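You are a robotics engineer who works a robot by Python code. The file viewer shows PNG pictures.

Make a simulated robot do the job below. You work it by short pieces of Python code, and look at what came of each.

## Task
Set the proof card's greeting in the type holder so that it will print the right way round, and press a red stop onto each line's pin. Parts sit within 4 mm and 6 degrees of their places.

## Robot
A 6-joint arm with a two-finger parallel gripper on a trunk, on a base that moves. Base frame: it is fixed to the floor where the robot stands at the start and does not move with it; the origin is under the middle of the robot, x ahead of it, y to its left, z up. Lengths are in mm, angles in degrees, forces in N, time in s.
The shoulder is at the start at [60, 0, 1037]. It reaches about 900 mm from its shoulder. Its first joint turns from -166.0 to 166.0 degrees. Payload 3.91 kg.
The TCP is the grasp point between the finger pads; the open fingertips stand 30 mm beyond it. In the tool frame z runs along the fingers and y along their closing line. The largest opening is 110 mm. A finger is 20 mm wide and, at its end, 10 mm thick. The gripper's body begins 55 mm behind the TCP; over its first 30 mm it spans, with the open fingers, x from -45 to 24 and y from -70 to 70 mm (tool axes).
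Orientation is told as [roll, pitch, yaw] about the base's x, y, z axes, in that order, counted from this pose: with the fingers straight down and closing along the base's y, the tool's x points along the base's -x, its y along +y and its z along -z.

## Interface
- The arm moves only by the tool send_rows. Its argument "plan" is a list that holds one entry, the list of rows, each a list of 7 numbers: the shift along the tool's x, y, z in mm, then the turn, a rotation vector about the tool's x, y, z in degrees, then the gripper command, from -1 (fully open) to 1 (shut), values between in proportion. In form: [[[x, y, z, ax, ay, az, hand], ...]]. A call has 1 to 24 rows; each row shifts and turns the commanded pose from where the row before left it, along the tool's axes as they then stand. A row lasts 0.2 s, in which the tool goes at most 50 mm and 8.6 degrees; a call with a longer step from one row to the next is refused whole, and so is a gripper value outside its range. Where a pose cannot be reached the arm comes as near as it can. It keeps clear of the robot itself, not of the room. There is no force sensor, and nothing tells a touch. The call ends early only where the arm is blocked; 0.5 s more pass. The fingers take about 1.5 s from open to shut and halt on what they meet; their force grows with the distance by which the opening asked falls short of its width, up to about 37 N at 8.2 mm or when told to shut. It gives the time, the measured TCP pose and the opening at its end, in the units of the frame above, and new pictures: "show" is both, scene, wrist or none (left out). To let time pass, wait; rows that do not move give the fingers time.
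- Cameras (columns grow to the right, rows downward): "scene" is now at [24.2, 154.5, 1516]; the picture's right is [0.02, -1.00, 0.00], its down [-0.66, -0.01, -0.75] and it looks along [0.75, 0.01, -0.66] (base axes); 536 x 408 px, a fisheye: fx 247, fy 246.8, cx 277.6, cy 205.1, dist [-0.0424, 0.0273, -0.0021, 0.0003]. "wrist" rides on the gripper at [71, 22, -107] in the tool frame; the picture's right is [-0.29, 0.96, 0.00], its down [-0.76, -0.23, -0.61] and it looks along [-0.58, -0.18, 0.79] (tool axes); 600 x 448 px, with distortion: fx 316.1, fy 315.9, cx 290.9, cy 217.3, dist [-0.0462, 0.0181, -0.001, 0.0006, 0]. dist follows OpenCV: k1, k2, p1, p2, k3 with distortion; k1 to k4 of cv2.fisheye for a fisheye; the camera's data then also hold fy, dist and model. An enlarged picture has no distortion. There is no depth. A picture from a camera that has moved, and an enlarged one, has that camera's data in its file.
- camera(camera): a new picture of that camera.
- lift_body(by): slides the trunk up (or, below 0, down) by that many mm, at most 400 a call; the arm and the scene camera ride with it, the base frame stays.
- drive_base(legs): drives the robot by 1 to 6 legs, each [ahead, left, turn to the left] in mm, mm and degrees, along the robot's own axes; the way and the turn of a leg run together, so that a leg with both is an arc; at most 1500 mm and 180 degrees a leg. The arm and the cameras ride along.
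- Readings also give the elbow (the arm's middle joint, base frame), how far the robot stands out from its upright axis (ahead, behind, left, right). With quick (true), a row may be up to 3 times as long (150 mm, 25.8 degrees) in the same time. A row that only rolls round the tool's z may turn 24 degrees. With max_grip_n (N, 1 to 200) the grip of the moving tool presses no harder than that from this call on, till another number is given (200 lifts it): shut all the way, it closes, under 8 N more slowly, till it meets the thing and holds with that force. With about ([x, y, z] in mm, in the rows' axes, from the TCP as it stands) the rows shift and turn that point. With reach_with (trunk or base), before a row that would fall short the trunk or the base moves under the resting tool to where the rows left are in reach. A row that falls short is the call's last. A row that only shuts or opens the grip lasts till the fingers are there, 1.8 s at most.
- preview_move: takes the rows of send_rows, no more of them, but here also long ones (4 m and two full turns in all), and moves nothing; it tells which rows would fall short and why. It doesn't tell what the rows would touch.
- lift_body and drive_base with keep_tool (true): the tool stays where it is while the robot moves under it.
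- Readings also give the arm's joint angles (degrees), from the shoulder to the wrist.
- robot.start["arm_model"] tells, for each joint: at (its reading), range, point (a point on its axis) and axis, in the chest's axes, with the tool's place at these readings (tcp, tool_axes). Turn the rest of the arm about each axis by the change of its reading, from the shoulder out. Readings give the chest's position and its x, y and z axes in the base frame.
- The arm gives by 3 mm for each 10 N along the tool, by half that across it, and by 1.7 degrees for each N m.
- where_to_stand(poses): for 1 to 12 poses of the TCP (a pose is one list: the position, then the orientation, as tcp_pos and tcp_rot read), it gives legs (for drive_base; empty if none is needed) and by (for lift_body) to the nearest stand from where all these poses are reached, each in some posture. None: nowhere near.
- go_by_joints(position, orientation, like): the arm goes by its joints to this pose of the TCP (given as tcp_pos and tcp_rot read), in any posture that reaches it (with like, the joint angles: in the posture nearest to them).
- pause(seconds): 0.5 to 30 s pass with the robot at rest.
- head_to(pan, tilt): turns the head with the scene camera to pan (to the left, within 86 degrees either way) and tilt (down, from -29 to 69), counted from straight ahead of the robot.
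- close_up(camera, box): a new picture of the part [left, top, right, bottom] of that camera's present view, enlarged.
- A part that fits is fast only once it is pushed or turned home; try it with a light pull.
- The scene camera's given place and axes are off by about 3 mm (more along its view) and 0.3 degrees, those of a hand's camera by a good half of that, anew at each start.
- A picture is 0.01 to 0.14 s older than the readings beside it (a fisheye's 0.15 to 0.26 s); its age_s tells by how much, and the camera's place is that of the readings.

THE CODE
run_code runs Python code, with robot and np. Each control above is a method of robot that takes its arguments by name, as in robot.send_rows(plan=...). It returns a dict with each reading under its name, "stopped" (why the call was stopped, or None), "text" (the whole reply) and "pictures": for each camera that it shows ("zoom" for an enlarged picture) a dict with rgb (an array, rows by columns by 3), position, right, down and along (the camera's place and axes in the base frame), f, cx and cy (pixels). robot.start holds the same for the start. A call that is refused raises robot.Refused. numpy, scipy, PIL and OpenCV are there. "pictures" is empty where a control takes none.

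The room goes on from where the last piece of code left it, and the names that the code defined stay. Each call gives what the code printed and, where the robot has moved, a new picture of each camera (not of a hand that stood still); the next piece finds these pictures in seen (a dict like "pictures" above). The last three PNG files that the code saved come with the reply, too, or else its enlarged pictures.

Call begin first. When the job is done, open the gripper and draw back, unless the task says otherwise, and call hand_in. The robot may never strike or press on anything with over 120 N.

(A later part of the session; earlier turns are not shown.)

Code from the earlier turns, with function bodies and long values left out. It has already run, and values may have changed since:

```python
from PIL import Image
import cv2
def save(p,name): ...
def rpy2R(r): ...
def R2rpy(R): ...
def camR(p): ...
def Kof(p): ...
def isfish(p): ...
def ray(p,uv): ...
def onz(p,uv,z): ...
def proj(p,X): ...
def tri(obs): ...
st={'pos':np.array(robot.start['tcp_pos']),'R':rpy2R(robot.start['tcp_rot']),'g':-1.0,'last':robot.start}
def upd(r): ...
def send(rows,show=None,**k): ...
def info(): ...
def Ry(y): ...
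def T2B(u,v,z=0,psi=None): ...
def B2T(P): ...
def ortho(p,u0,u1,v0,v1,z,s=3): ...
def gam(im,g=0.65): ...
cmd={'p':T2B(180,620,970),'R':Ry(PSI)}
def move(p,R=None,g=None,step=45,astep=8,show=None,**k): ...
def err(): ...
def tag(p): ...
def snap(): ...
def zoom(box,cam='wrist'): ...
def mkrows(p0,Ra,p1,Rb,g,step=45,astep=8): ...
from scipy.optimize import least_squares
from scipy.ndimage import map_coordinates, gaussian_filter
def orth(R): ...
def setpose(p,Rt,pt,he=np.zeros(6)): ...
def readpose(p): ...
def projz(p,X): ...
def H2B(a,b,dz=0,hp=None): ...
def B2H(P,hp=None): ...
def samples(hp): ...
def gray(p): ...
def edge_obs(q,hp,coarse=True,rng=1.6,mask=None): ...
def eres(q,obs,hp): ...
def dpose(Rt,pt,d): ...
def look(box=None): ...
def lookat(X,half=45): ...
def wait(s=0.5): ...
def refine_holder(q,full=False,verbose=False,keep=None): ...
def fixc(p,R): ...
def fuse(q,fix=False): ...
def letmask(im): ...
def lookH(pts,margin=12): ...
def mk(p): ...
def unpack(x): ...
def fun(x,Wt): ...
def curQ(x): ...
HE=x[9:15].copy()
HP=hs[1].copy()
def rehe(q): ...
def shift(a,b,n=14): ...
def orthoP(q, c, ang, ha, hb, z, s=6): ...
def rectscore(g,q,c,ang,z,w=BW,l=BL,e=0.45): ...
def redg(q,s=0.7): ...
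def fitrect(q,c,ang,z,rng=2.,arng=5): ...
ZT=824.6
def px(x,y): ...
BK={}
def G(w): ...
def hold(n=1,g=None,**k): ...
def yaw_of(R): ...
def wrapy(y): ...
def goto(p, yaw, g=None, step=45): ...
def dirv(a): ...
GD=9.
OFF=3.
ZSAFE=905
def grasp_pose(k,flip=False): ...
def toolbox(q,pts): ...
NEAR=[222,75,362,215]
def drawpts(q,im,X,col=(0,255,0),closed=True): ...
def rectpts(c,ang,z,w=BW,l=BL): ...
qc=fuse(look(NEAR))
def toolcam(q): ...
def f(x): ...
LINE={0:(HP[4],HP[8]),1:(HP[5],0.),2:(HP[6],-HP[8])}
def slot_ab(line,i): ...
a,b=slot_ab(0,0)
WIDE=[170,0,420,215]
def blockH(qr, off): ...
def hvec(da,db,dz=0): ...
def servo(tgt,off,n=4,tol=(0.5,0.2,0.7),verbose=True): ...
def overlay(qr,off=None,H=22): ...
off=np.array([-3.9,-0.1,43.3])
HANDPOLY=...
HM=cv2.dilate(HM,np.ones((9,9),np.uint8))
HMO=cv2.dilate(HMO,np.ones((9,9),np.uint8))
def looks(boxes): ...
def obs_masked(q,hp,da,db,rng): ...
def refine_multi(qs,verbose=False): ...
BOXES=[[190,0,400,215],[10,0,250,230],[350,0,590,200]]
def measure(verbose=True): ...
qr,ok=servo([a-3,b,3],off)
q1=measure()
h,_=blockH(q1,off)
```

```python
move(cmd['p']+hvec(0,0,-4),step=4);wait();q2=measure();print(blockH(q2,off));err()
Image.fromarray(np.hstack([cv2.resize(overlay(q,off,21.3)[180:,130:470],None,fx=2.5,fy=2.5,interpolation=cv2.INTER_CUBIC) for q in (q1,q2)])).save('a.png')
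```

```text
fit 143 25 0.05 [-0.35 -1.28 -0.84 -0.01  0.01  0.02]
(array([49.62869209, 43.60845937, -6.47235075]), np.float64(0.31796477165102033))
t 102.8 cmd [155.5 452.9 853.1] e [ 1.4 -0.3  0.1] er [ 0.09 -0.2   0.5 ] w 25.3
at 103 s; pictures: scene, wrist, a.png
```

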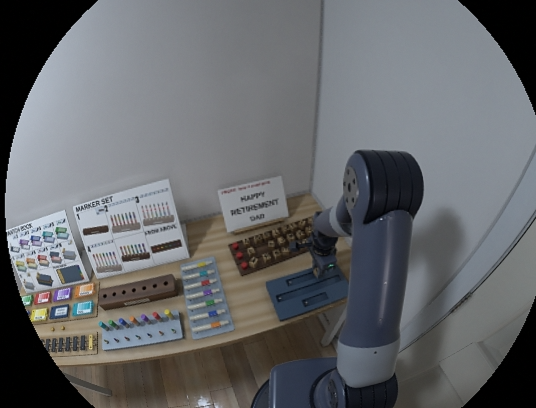

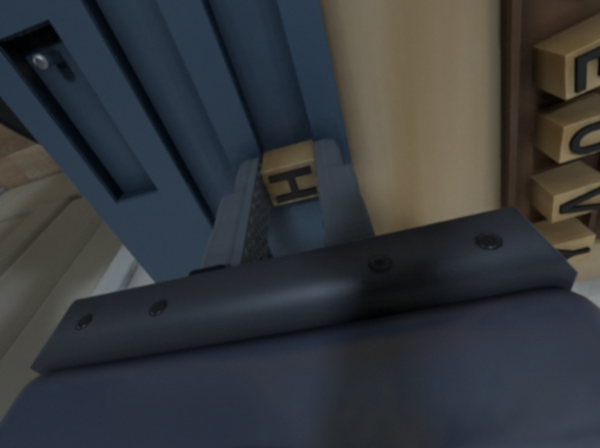

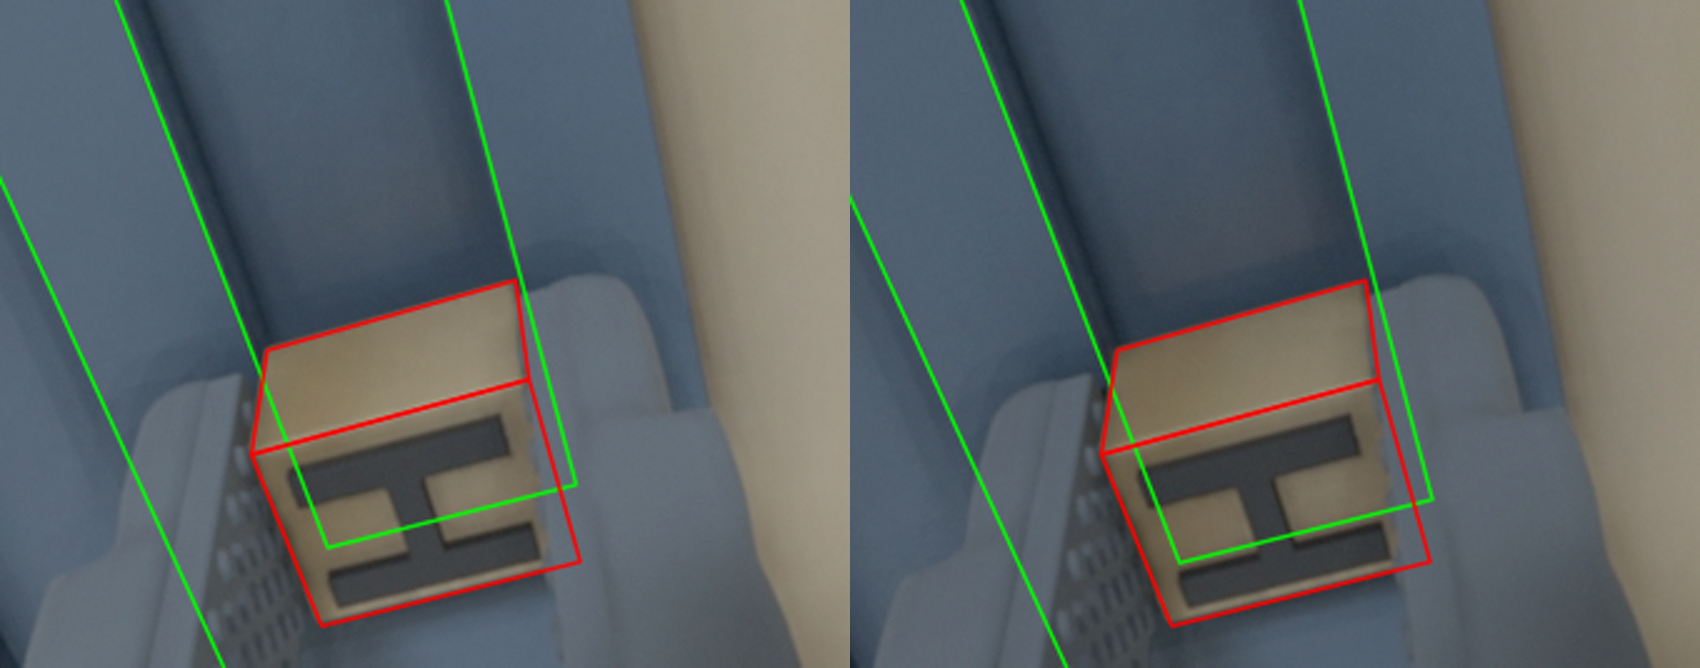

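```python
h,_=blockH(q2,off)
move(cmd['p']+hvec(a-h[0],b-h[1],-2),step=3);wait();q3=measure();h,_=blockH(q3,off);print(h)
move(cmd['p']+hvec(a-h[0],0,-10.5-h[2]),step=3);wait();q4=measure();h,_=blockH(q4,off);print(h);err()
hold(1,G(33));hold(1);q5=measure();print(blockH(q5,off),st['w'])
move(cmd['p']+[0,0,25],step=13);wait();q6=measure()
Image.fromarray(np.hstack([cv2.resize(overlay(q,off,21.3)[150:,130:470],None,fx=1.8,fy=1.8,interpolation=cv2.INTER_CUBIC) for q in (q4,q5,q6)])).save('a.png')
for z in (826,827,828,829,830):
    c,ang,s=fitrect(q6,H2B(a,b),HP[3],z);print(z,B2H([*c,z]).round(2),round(ang-HP[3],1),round(s,2))
```

```text
fit 142 24 0.05 [ 0.09 -0.24 -0.15 -0.01  0.03 -0.  ]
[50.85727398 44.11300545 -8.41155397]
   fit 144 24 0.05 [-0.04 -0.92 -0.24 -0.02  0.03  0.  ]
[ 51.82443433  44.15439081 -10.1121406 ]
t 104.8 cmd [157.8 453.1 849.1] e [ 0.6 -0.3  0.4] er [-0.01 -0.2   0.5 ] w 25.3
   fit 145 24 0.04 [ 0.45 -1.01 -0.12 -0.04  0.03 -0.05]
(array([ 51.16185152,  44.12297463, -10.51867394]), np.float64(-0.11066754847929872)) 33.0
   fit 150 28 0.07 [ 0.06 -0.56 -0.01 -0.05  0.01 -0.07]
826 [50.9  43.9   9.81] 0.2 2.19
827 [50.39 44.12 10.81] 0.1 2.26
828 [49.89 44.33 11.81] -0.1 2.33
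829 [49.38 44.5  12.81] -0.2 2.36
830 [48.88 44.67 13.81] -0.2 2.37
at 107 s; pictures: scene, wrist, a.png
```

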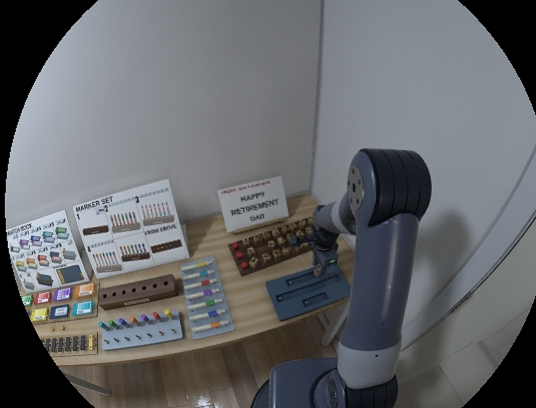

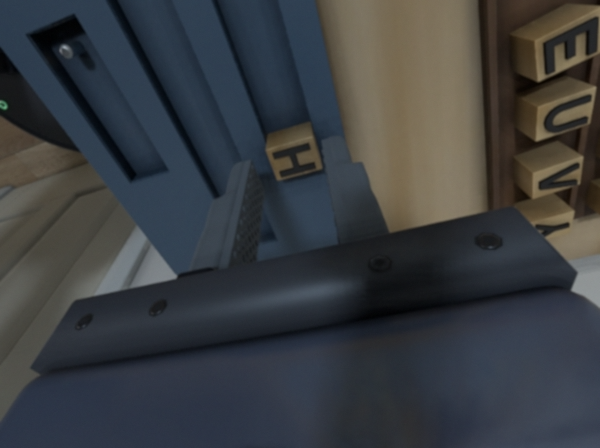

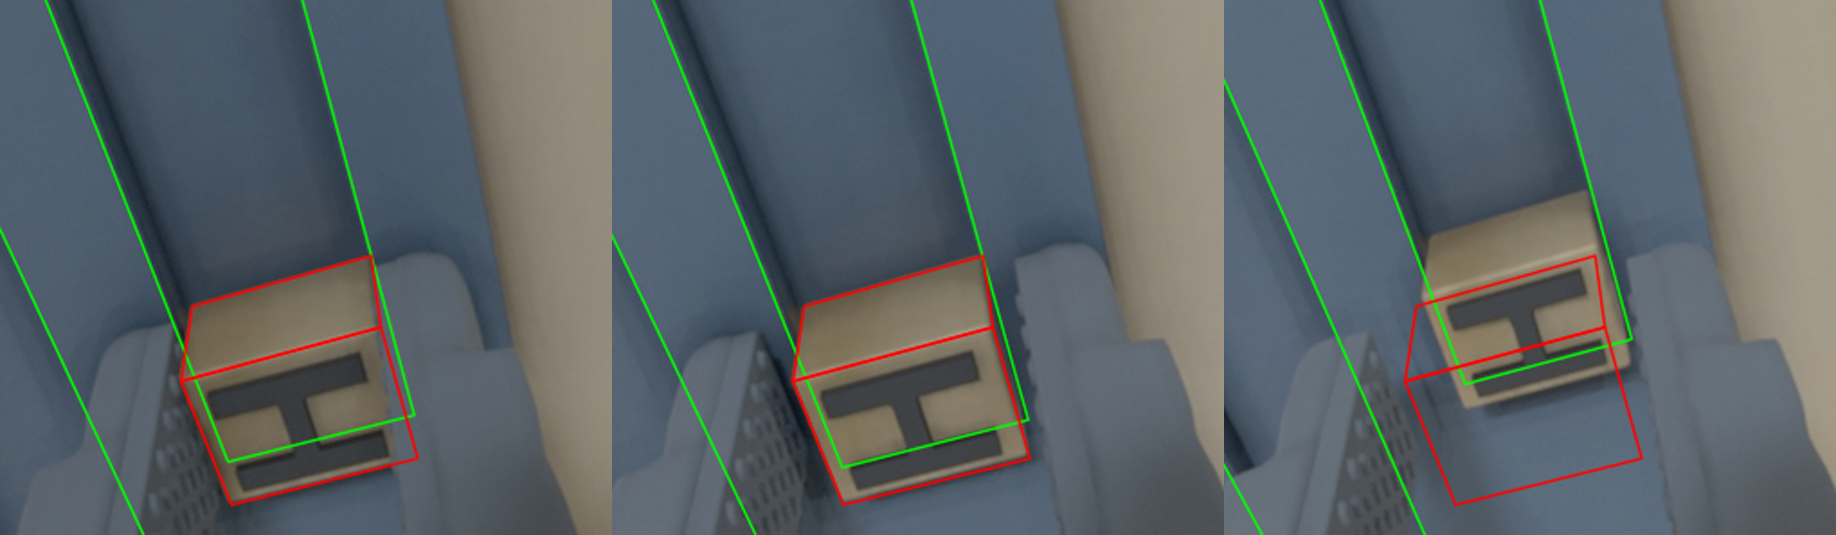

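```python
move([*cmd['p'][:2],ZSAFE]);goto(H2B(a+22,b+20,90),HP[3]);wait();q7=measure()
for z in (825,826,827,828,829):
    c,ang,s=fitrect(q7,H2B(a,b),HP[3],z);print(z,B2H([*c,z]).round(2),round(ang-HP[3],1),round(s,2))
Image.fromarray(cv2.resize(overlay(q7),None,fx=2,fy=2,interpolation=cv2.INTER_CUBIC)).save('a.png')
```

```text
fit 114 34 0.1 [ 0.31 -0.05 -0.12 -0.01  0.02 -0.02]
825 [50.89 44.78  8.81] 0.2 2.99
826 [50.92 44.49  9.81] 0.2 3.06
827 [50.92 44.19 10.81] 0.3 3.1
828 [50.96 43.88 11.81] 0.3 3.12
829 [51.   43.58 12.81] 0.3 3.11
at 111 s; pictures: scene, wrist, a.png
```

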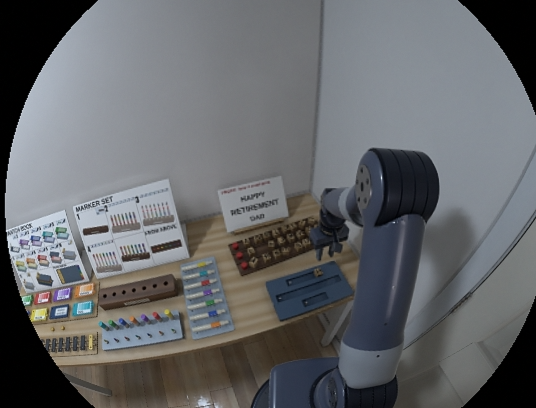

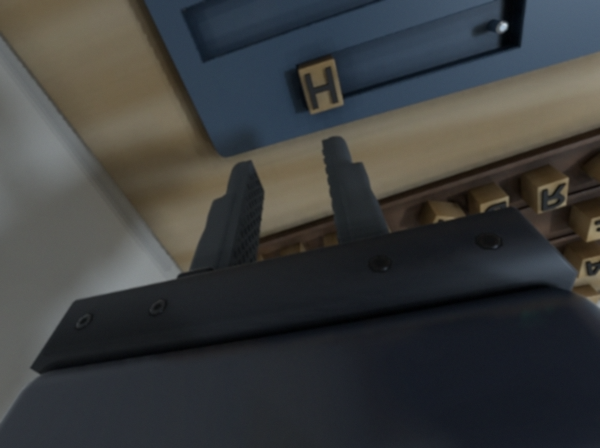

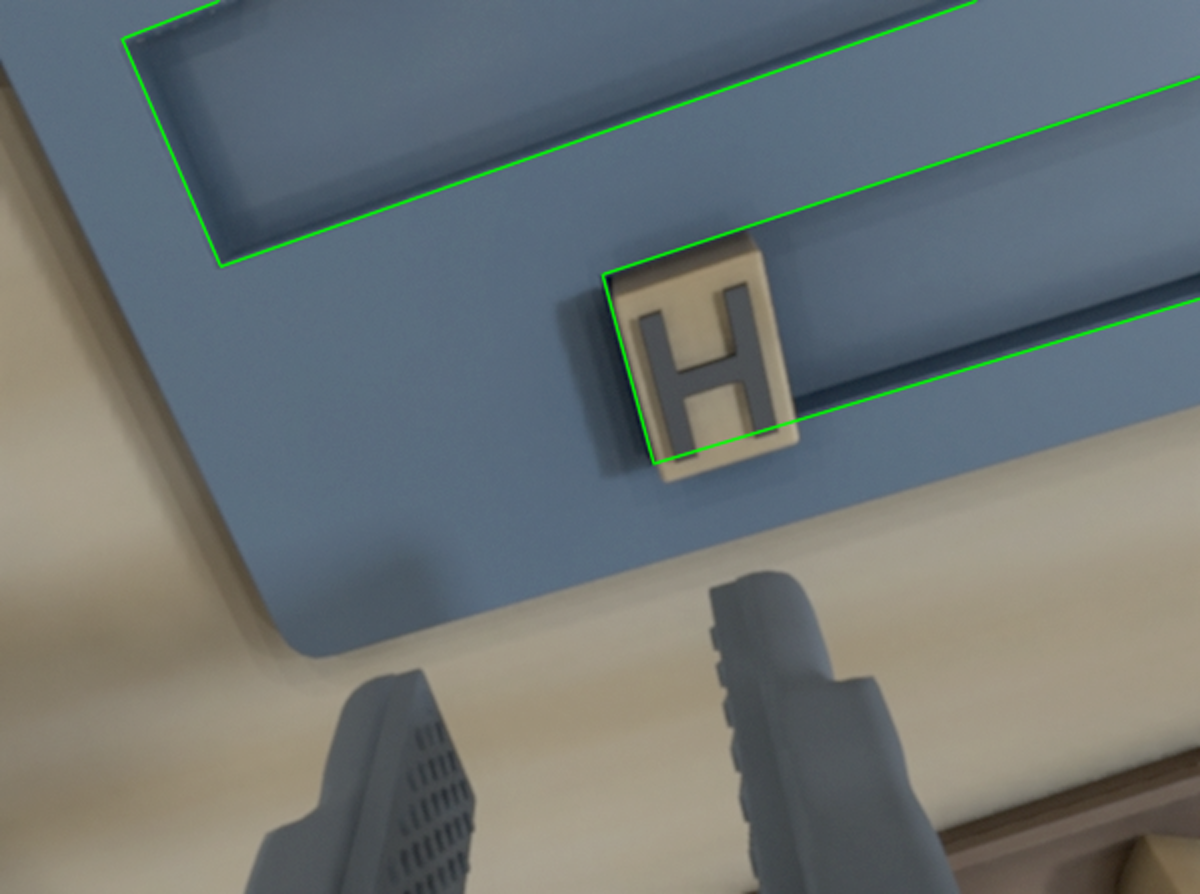

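```python
ZB=43.3;HH=21.3;ZP=826.5
def inhand(q,x0=-3.9,hw=10,hl=13):
    tc=toolcam(q);f=q['rgb'].astype(float);g=gaussian_filter(np.log(f[...,0]+6),0.7)
    xs=np.arange(x0-4,x0+4,.05);ys=np.linspace(-hl+4,hl-4,19);out=[]
    for dx,z,sg in((hw,ZB,1),(-hw,ZB-HH,-1)):
        X,Y=np.meshgrid(xs+dx,ys if sg>0 else ys[:-4],indexing='ij');uv=projz(tc,np.c_[X.ravel(),Y.ravel(),np.full(X.size,z)])
        P=map_coordinates(g,[uv[:,1],uv[:,0]],order=1).reshape(X.shape).mean(1);D=sg*(P[:-10]-P[10:]);k=D.argmax();out.append((round(xs[k+5],2),round(D[k],2)))
    return out
print(inhand(qc),inhand(qr),inhand(q4))
def slot_ab(line,i): L,b=LINE[line];return L/2-10.4-i*20.1,b
SHOW=[]
def crop(im): return cv2.resize(im[150:,130:470],None,fx=1.3,fy=1.3,interpolation=cv2.INTER_CUBIC)
def cropN(im): return cv2.resize(im[60:,80:523],(442,386))
def flush(n=4):
    global SHOW
    if not SHOW: return
    L=[cv2.resize(s,(442,386)) for s in SHOW]
    while len(L)%n: L.append(np.zeros_like(L[0]))
    Image.fromarray(np.vstack([np.hstack(L[i:i+n]) for i in range(0,len(L),n)])).save('a.png');SHOW=[]
def up(): 
    if cmd['p'][2]<ZSAFE-.5: move([*cmd['p'][:2],ZSAFE],step=30)
def hover(k,flip=False,w=34):
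    up();p,y=grasp_pose(k,flip);goto([p[0],p[1],ZSAFE],y,G(w));move(p+[0,0,GD+10],step=25);wait()
    q=fuse(look(NEAR));c,ang,s=fitrect(q,BK[k]['c'],BK[k]['ang'],ZT)
    im=gam(q['rgb']).copy();drawpts(q,im,rectpts(c,ang,ZT));SHOW.append(cropN(im))
    d=np.r_[c-BK[k]['c'],0];print(k,'hover d',B2T(d).round(2),round(ang-BK[k]['ang'],1),'score',round(s,2),'w',st['w'])
    assert np.linalg.norm(d)<2.2 and s>1.5,'block not where expected'
    BK[k].update(c=c,ang=ang)
def grab(k,flip=False):
    p,y=grasp_pose(k,flip);move(p,Ry(y),step=12)
    assert st['pos'][2]-p[2]<3.6,'held up on the way down'
    hold(1,1.0,max_grip_n=15);hold(1);print('grip',st['w'])
    assert 23.5<st['w']<27,'odd width'
    move(p+[0,0,8],step=8);wait();q=look(NEAR);r=inhand(q,3 if flip else -3.9);print('inhand',r)
    up();return r
def pick(k,flip=False,w=34): hover(k,flip,w);return grab(k,flip)
def approach(line,i,x,flip=False,gap=3.):
    a,b=slot_ab(line,i);y=HP[3]+(90 if flip else -90);sx=-1 if flip else 1
    up();goto([*H2B(a-gap-1+sx*x,b)[:2],ZSAFE],y);move(H2B(a-gap-1+sx*x,b,ZB+18),step=25);wait()
    qr=measure(False);inf=qr['info'];print('holder fit',inf['n'],inf['nend'],round(inf['res'],2),inf['d'].round(2))
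    assert inf['n']>50 and inf['nend']>4 and inf['res']<.2 and abs(inf['d'][:3]).max()<2.5,'holder not where expected'
    r=inhand(qr,x);print('inhand',r)
    if not flip and abs(r[0][0]-x)<1.5: x=r[0][0]
    elif not flip: raise Exception('block moved in hand')
    off=np.array([x,-0.1,ZB]);h,ye=blockH(qr,off)
    move(cmd['p']+hvec(a-gap-h[0],b-h[1],6-h[2]),Ry(yaw_of(cmd['R'])-ye*.5),step=10);wait()
    for it in range(4):
        qr=measure(False);h,ye=blockH(qr,off);e=np.array([a-gap,b,2.5])-h;print('  at',h.round(2),'yaw',round(ye,2))
        assert abs(e[:2]).max()<3
        if it>0 and abs(e[1])<.3 and abs(e[0])<1 and h[2]<3.6: break
        move(cmd['p']+hvec(e[0] if abs(e[0])>.7 else 0,e[1],min(e[2],0)),step=5);wait()
    SHOW.append(crop(overlay(qr,off,HH)));return off,h
def insert(line,i,off,h,w=33,push=0.):
    a,b=slot_ab(line,i);a+=push
    move(cmd['p']+hvec(0,b-h[1],-6.5-h[2]),step=4.5);wait();qr=measure(False);h,ye=blockH(qr,off);r=inhand(qr,off[0]);print('  in',h.round(2),r)
    if h[2]>-4.6 or (off[0]<0 and abs(r[0][0]-off[0])>.8):
        SHOW.append(crop(overlay(qr,off,HH)));raise Exception('did not go in')
    move(cmd['p']+hvec(a-h[0],(b-h[1])*.5,-8.6-h[2]),step=2);wait();qr=measure(False);h,ye=blockH(qr,off);print('  slid',h.round(2))
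    move(cmd['p']+hvec(np.clip(a-h[0],-.3,1.2),0,-10.4-h[2]),step=3);wait();qr=measure(False);h,ye=blockH(qr,off);print('  seat',h.round(2),'target',round(a,2));SHOW.append(crop(overlay(qr,off,HH)))
    hold(1,G(w));hold(1);move(cmd['p']+[0,0,25],step=13);wait();qr=measure(False)
    c,ang,s=fitrect(qr,H2B(a,b),HP[3],ZP,1.6,2.5);print('  placed',B2H([*c,ZP]).round(2),round(ang-HP[3],1),round(s,2),'t',st['last']['clock'])
    im=gam(qr['rgb']).copy();drawpts(qr,im,rectpts(c,ang,ZP));SHOW.append(crop(im));up()
try:
    r=pick('A1');off,h=approach(0,1,r[0][0])
finally: flush()
```

```text
[(np.float64(-3.75), np.float64(0.6)), (np.float64(-3.65), np.float64(0.82))] [(np.float64(-3.6), np.float64(0.67)), (np.float64(-3.6), np.float64(0.56))] [(np.float64(-3.65), np.float64(0.5)), (np.float64(-3.65), np.float64(0.66))]
A1 hover d [ 0.03 -0.31  0.  ] 0.1 score 2.46 w 33.0
grip 25.1
inhand [(np.float64(-3.45), np.float64(0.55)), (np.float64(-3.5), np.float64(1.23))]
holder fit 171 36 0.07 [-0.34 -0.72 -0.38 -0.    0.02 -0.03]
inhand [(np.float64(-3.3), np.float64(0.67)), (np.float64(-3.5), np.float64(0.7))]
  at [27.79 43.56  6.93] yaw 0.08
  at [28.01 43.82  1.43] yaw 0.04
at 125 s; pictures: scene, wrist, a.png
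```

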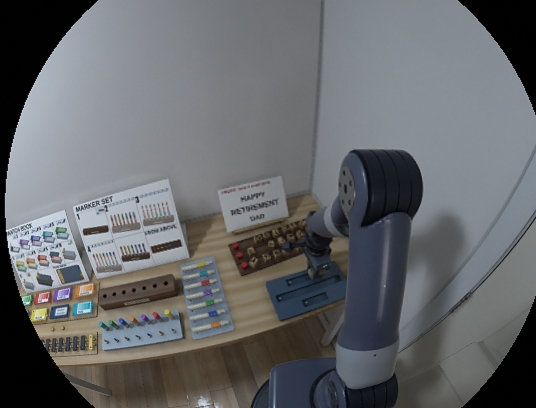

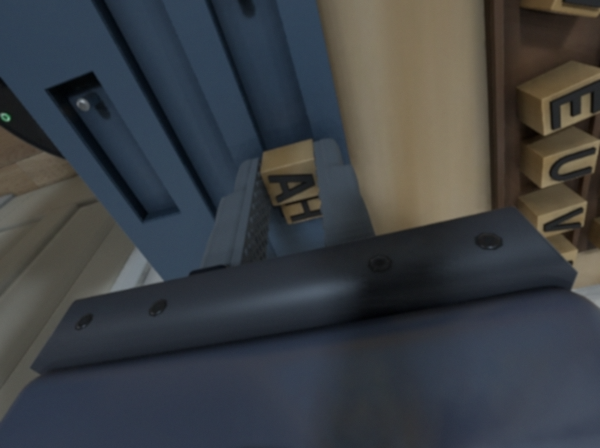

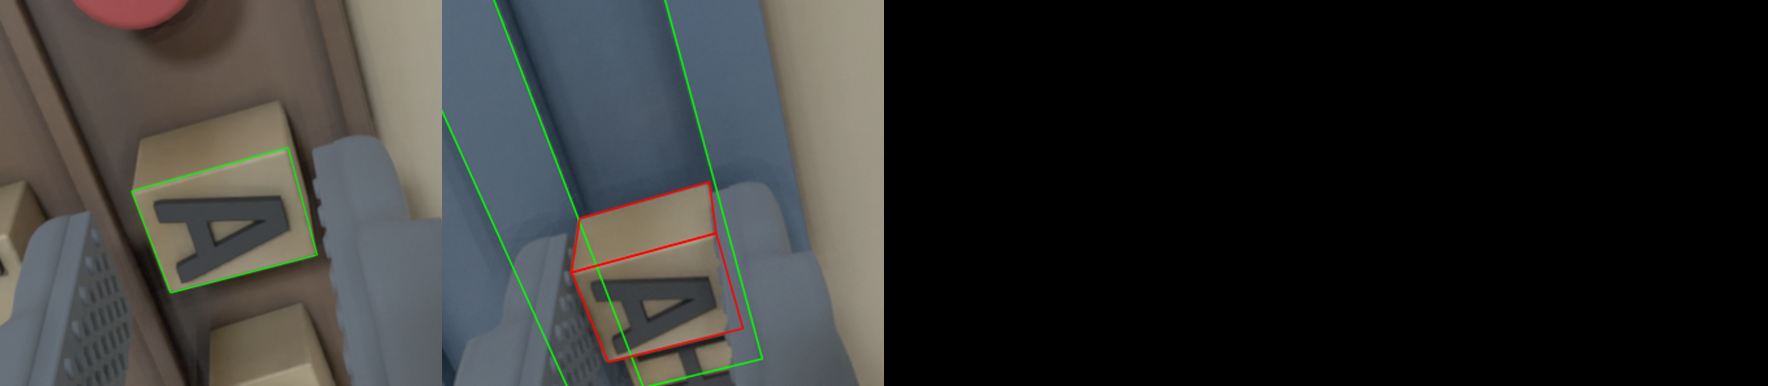

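```python
try: insert(0,1,off,h)
finally: flush()
```

```text
in [28.21 44.18 -6.38] [(np.float64(-3.35), np.float64(0.61)), (np.float64(-5.85), np.float64(0.67))]
  slid [30.82 44.22 -8.73]
  seat [ 31.43  44.28 -10.24] target 31.48
  placed [33.71 43.84 10.31] 0.0 1.91 t 131.2
at 132 s; pictures: scene, wrist, a.png
```

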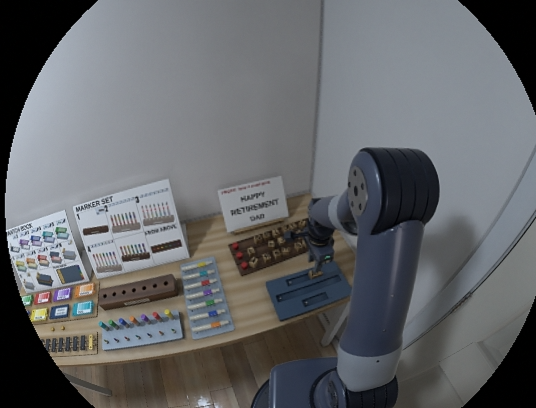

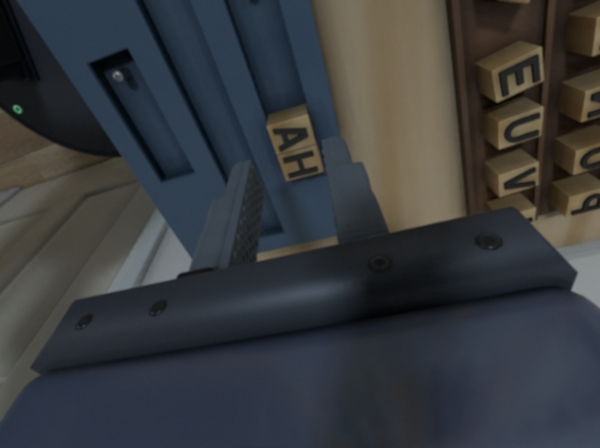

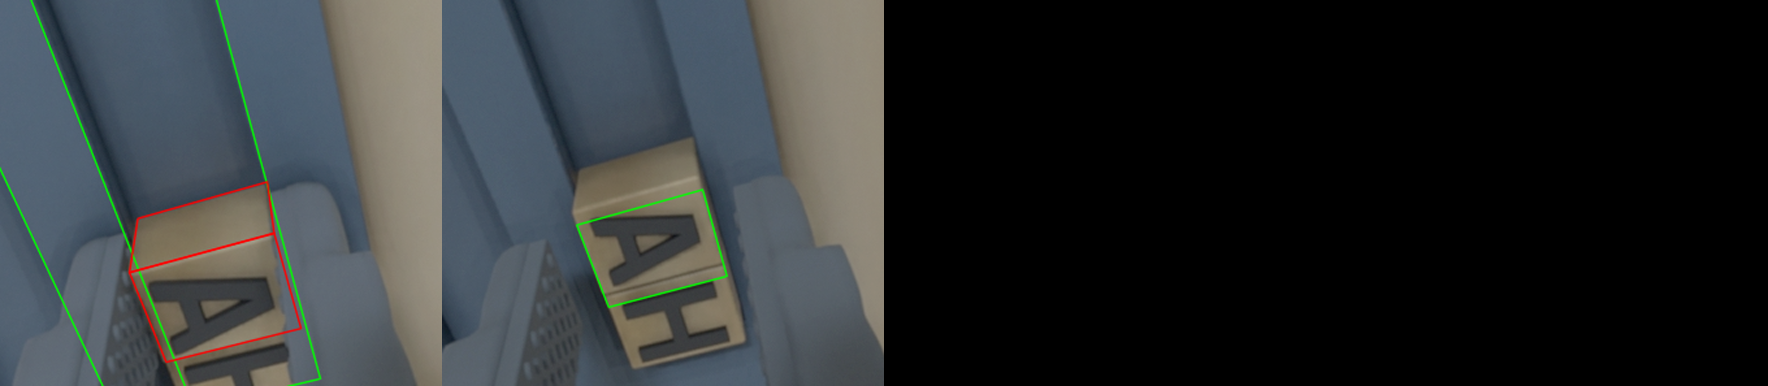

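```python
GONE={'H','A1'}
STOPS={'S1':T2B(-63,673)[:2],'S2':T2B(-61,624)[:2],'S3':T2B(-57,578)[:2]}
def pdist(A,B):
    def d(A,B):
        S=np.vstack([A[i]+np.linspace(0,1,20)[:,None]*(A[(i+1)%len(A)]-A[i]) for i in range(len(A))])
        return min(-cv2.pointPolygonTest(B.astype(np.float32),(float(s[0]),float(s[1])),True) for s in S)
    return min(d(A,B),d(B,A))
def clearance(k,w=33,gone=None,ang=None,o=None):
    gone=GONE if gone is None else gone;b=BK[k];ang=b['ang'] if ang is None else ang;o=OFF if o is None else o
    c=np.r_[b['c'],0]+o*dirv(ang+90);out=[]
    for sg in(1,-1):
        F=rectpts(c+sg*(w/2+5)*dirv(ang),ang,0,20,10)[:,:2]
        L=[(round(pdist(F,rectpts(v['c'],v['ang'],0)[:,:2]),1),j) for j,v in BK.items() if j!=k and j not in gone and np.linalg.norm(v['c']-b['c'])<70]
        L+=[(round(pdist(F,s+10.5*np.array([dirv(t)[:2] for t in range(0,360,30)])),1),j) for j,s in STOPS.items()]
        out.append(min(L))
    return out
g=set(GONE)
for k in ['P1','P2','Y','R1','E1','T1','I','R2','E3','M','E2','N','T2','D1','A2','D2']:
    print(k,[(float(a),b) for a,b in clearance(k,33,g)]);g.add(k)
def left_edge(qr,line,a):
    b=LINE[line][1];g=gaussian_filter(np.log(qr['rgb'][...,0].astype(float)+6),0.7)
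    xs=np.arange(a-4,a+4,.05);X,Y=np.meshgrid(xs-10,b+np.linspace(-8,8,17),indexing='ij');uv=projz(qr,H2B(X.ravel(),Y.ravel(),ZP-HH-HP[2]))
    P=map_coordinates(g,[uv[:,1],uv[:,0]],order=1).reshape(X.shape).mean(1);D=P[10:]-P[:-10];k=D.argmax();return round(float(xs[k+5]),2),round(float(D[k]),2)
def insert(line,i,off,h,w=33,push=0.):
    a,b=slot_ab(line,i);a+=push
    move(cmd['p']+hvec(0,b-h[1],-6.5-h[2]),step=4.5);wait();qr=measure(False);h,ye=blockH(qr,off);r=inhand(qr,off[0]);print('  in',h.round(2),float(r[0][0]))
    if h[2]>-4.6 or (off[0]<0 and abs(r[0][0]-off[0])>.8):
        SHOW.append(crop(overlay(qr,off,HH)));raise Exception('did not go in')
    move(cmd['p']+hvec(a-h[0],(b-h[1])*.5,-8.6-h[2]),step=2);wait();qr=measure(False);h,ye=blockH(qr,off);print('  slid',h.round(2))
    move(cmd['p']+hvec(np.clip(a-h[0],-.3,1.2),0,-10.4-h[2]),step=3);wait();qr=measure(False);h,ye=blockH(qr,off);print('  seat',h.round(2),'target',round(a,2));SHOW.append(crop(overlay(qr,off,HH)))
    hold(1,G(w));hold(1);move(cmd['p']+[0,0,25],step=13);wait();qr=measure(False)
    print('  placed',left_edge(qr,line,a),'t',st['last']['clock'])
    SHOW.append(crop(gam(qr['rgb'])));up()
def setletter(k,line,i,flip=False):
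    r=pick(k,flip,33);GONE.add(k);off,h=approach(line,i,r[0][0],flip);insert(line,i,off,h)
try:
    setletter('P1',0,2);setletter('P2',0,3)
finally: flush()
```

```text
P1 [(3.4, 'R2'), (9.8, 'B')]
P2 [(5.2, 'T2'), (8.3, 'Y')]
Y [(22.6, 'V'), (23.9, 'V')]
R1 [(18.6, 'F'), (21.4, 'R2')]
E1 [(7.9, 'N'), (13.2, 'D2')]
T1 [(4.5, 'L'), (19.7, 'D2')]
I [(7.0, 'T2'), (12.9, 'N')]
R2 [(16.5, 'E2'), (13.1, 'E2')]
E3 [(10.0, 'U'), (9.9, 'M')]
M [(8.1, 'D2'), (18.3, 'L')]
E2 [(20.5, 'L'), (37.8, 'L')]
N [(18.9, 'D2'), (8.3, 'U')]
T2 [(39.7, 'O'), (33.4, 'O')]
D1 [(-1.0, 'B'), (25.2, 'F')]
A2 [(8.3, 'F'), (-3.3, 'S3')]
D2 [(53.6, 'L'), (19.5, 'L')]
P1 hover d [-0.85  1.25  0.  ] -0.2 score 2.17 w 33.4
grip 25.1
inhand [(np.float64(-3.45), np.float64(1.36)), (np.float64(-3.55), np.float64(0.39))]
holder fit 168 38 0.05 [-0.2  -1.    0.05  0.    0.01 -0.04]
inhand [(np.float64(-3.4), np.float64(0.7)), (np.float64(-3.55), np.float64(0.63))]
  at [ 9.02 44.32  5.42] yaw -0.0
  at [ 8.09 44.1   3.59] yaw 0.0
  in [ 8.26 43.78 -5.46] -3.45
  slid [ 10.55  44.16 -10.31]
  seat [ 11.08  43.75 -10.63] target 11.38
  placed (10.68, 0.43) t 159.3
P2 hover d [0.87 0.5  0.  ] 0.2 score 2.34 w 33.1
grip 25.5
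inhand [(np.float64(-4.3), np.float64(0.52)), (np.float64(-4.45), np.float64(0.21))]
holder fit 146 35 0.04 [-1.   -0.07  0.12 -0.03 -0.01 -0.11]
inhand [(np.float64(-4.1), np.float64(0.66)), (np.float64(-4.65), np.float64(0.74))]
  at [-9.81 43.92  6.55] yaw -0.12
  at [-12.37  44.37   1.89] yaw -0.13
  at [-12.37  44.37   1.89] yaw -0.12
  at [-12.36  44.38   1.91] yaw -0.13
  in [-11.58  43.74  -6.45] -4.15
  slid [-10.17  43.74  -8.93]
  seat [ -8.96  43.77 -10.21] target -8.72
  placed (-9.97, 0.41) t 180.2
at 181 s; pictures: scene, wrist, a.png
```

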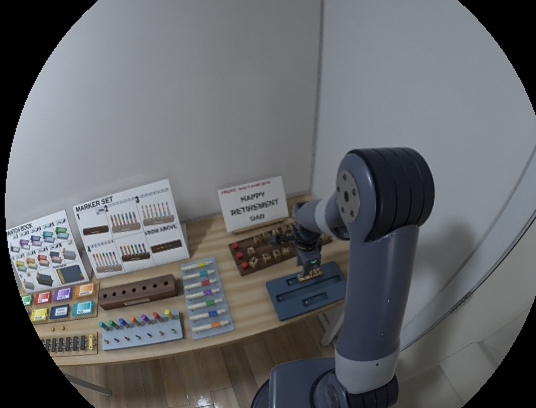

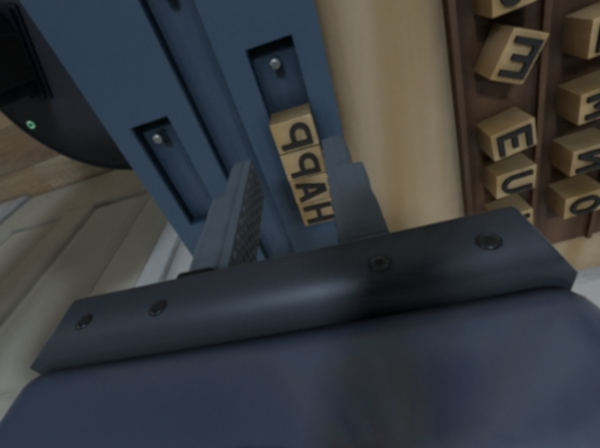

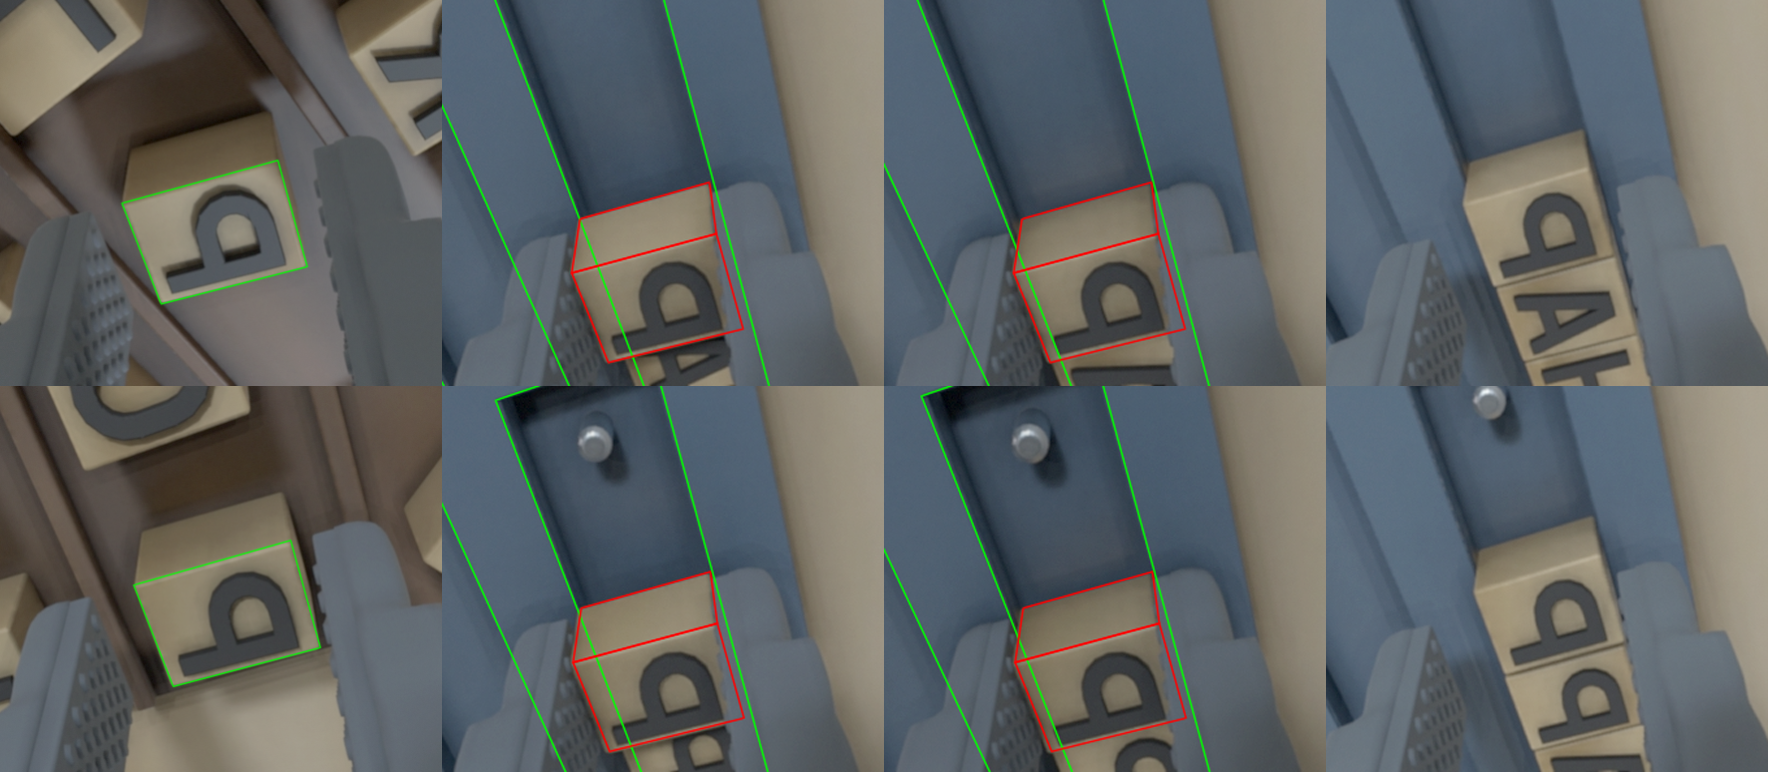

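```python
try:
    r=pick('Y',True,33);GONE.add('Y')
    move(T2B(150,560,ZSAFE))
    off,h=approach(0,4,r[0][0],True)
finally: flush()
```

```text
Y hover d [1.9  0.78 0.  ] 0.1 score 2.23 w 33.3
grip 25.1
inhand [(np.float64(2.9), np.float64(0.57)), (np.float64(2.85), np.float64(0.28))]
holder fit 105 15 0.05 [-0.56 -0.42  0.74 -0.04  0.01 -0.1 ]
inhand [(np.float64(3.0), np.float64(0.15)), (np.float64(2.75), np.float64(0.19))]
  at [-30.58  43.56   5.75] yaw 0.16
  at [-32.18  43.76   2.28] yaw 0.16
at 197 s; pictures: scene, wrist, a.png
```

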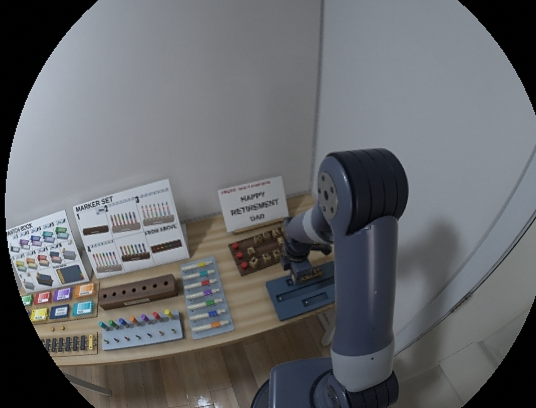

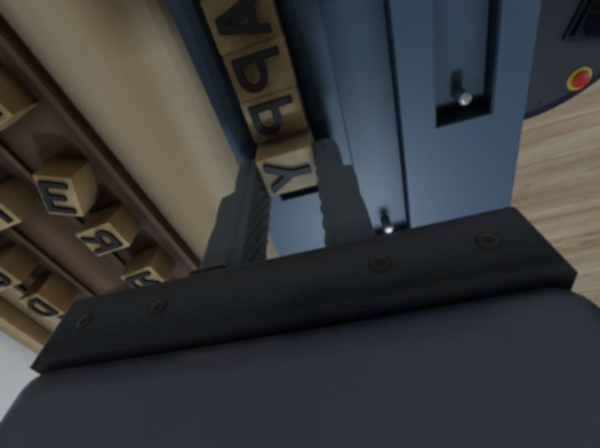

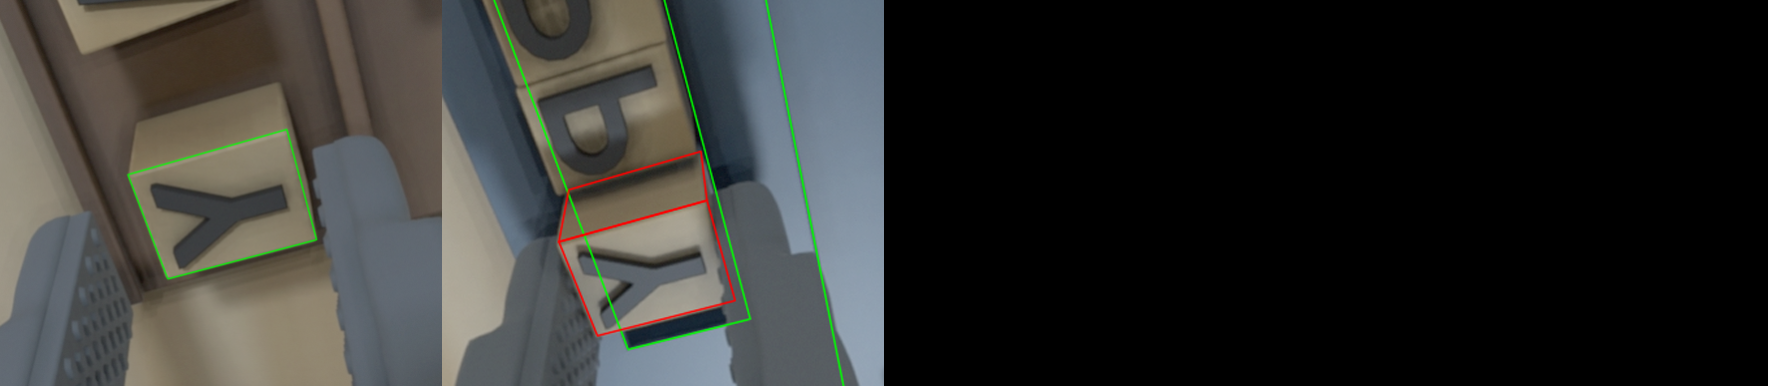

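```python
def lineview(line,a0,z=100):
    b=LINE[line][1];up();goto(H2B(a0+22,b+15,z),HP[3]);wait();qs=refine_multi(looks([[200,0,440,180],[10,0,250,200],[350,0,590,200]]),True);return qs
def lineortho(q,line,a0,ha=80,z=None,s=8):
    z=ZP if z is None else z;b=LINE[line][1];im=gam(orthoP(q,H2B(a0,b),HP[3],ha,24,z,s)).copy()
    for i in range(-1,(5,10,3)[line]):
        x=int(round((slot_ab(line,i)[0]-10.05-a0+ha)*s));cv2.line(im,(x,0),(x,7*s),(0,255,0),1)
    for sg in(1,-1): y=int((24+sg*HP[7]/2)*s);cv2.line(im,(0,y),(5*s,y),(0,255,0),1);cv2.line(im,(im.shape[1]-5*s,y),(im.shape[1],y),(0,255,0),1)
    return im
try: insert(0,4,off,h)
finally: flush()
qs=lineview(0,0,110);Image.fromarray(lineortho(qs[0],0,0,z=ZP)).save('b.png')
```

```text
in [-32.04  44.09  -6.95] 3.85
  slid [-29.39  44.34  -9.04]
  seat [-29.    44.35  -9.65] target -28.82
  placed (-26.67, 0.3) t 203.0
   fit 133 36 0.06 [-0.58 -1.45  0.92 -0.04  0.02 -0.08]
at 207 s; pictures: scene, wrist, a.png, b.png
```

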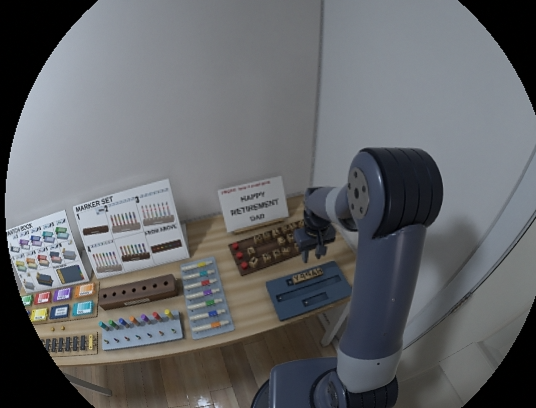

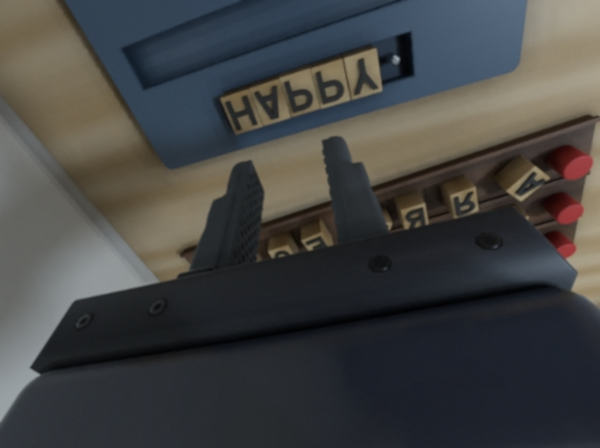

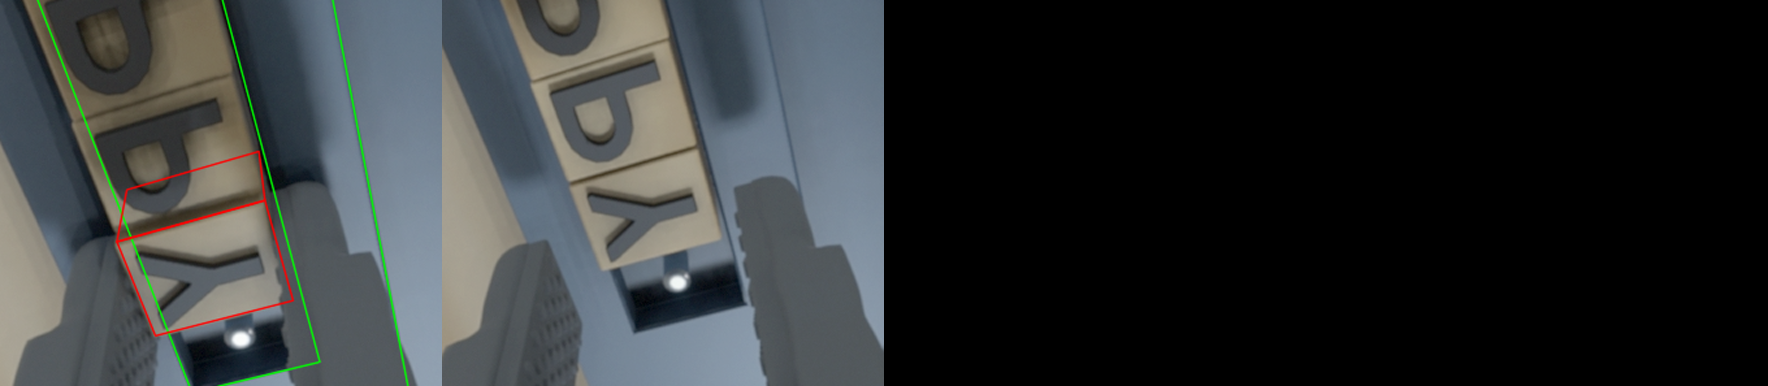

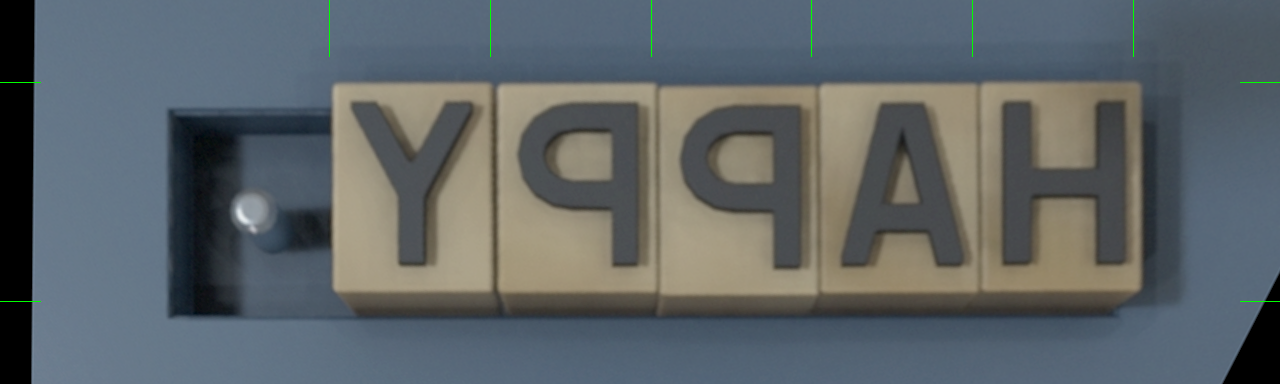

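```python
try:
    setletter('R1',1,0);setletter('E1',1,1);setletter('T1',1,2)
finally: flush()
```

```text
R1 hover d [0.01 0.26 0.  ] 0.2 score 2.5 w 33.5
grip 25.2
inhand [(np.float64(-3.95), np.float64(0.47)), (np.float64(-4.0), np.float64(1.22))]
holder fit 77 22 0.13 [-0.84 -0.49  0.23 -0.01 -0.02 -0.05]
inhand [(np.float64(-3.8), np.float64(0.55)), (np.float64(-3.85), np.float64(0.09))]
  at [99.55  0.25  6.46] yaw 0.04
  at [99.26  0.62  2.38] yaw -0.02
  at [99.15 -0.88  2.32] yaw -0.03
  at [99.05  0.11  2.49] yaw -0.04
  in [99.19 -0.18 -6.87] -3.8
  slid [101.66   0.13  -8.33]
  seat [102.02  -0.11 -10.47] target 102.04
  placed (101.89, 0.39) t 228.3
E1 hover d [-1.39  0.8   0.  ] -0.3 score 2.27 w 33.3
grip 25.4
inhand [(np.float64(-2.45), np.float64(1.17)), (np.float64(-2.85), np.float64(0.98))]
holder fit 87 21 0.08 [-0.88 -0.02  0.71  0.01 -0.01  0.  ]
inhand [(np.float64(-2.4), np.float64(0.58)), (np.float64(-2.9), np.float64(0.62))]
  at [79.5   0.05  5.25] yaw 0.03
  at [79.93  0.27  1.96] yaw 0.03
  in [79.26  0.4  -6.21] -2.4
  slid [82.06  0.49 -9.44]
  seat [81.41  0.29 -9.97] target 81.94
  placed (80.74, 0.37) t 256.4
T1 hover d [-0.36  0.73  0.  ] 0.2 score 2.43 w 33.4
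grip 25.2
inhand [(np.float64(-1.8), np.float64(0.99)), (np.float64(-1.8), np.float64(0.92))]
holder fit 109 21 0.05 [-0.58 -1.28 -0.27 -0.02 -0.03 -0.02]
inhand [(np.float64(-1.7), np.float64(0.69)), (np.float64(-1.8), np.float64(0.72))]
  at [57.28  1.41  6.4 ] yaw -0.07
  at [58.55 -0.69  2.2 ] yaw -0.09
  at [58.43  0.04  2.67] yaw -0.08
  in [58.82 -0.06 -6.25] -1.7
  slid [61.63 -0.01 -8.77]
  seat [ 60.76   0.48 -10.32] target 61.84
  placed (61.64, 0.43) t 285.0
at 286 s; pictures: scene, wrist, a.png
```

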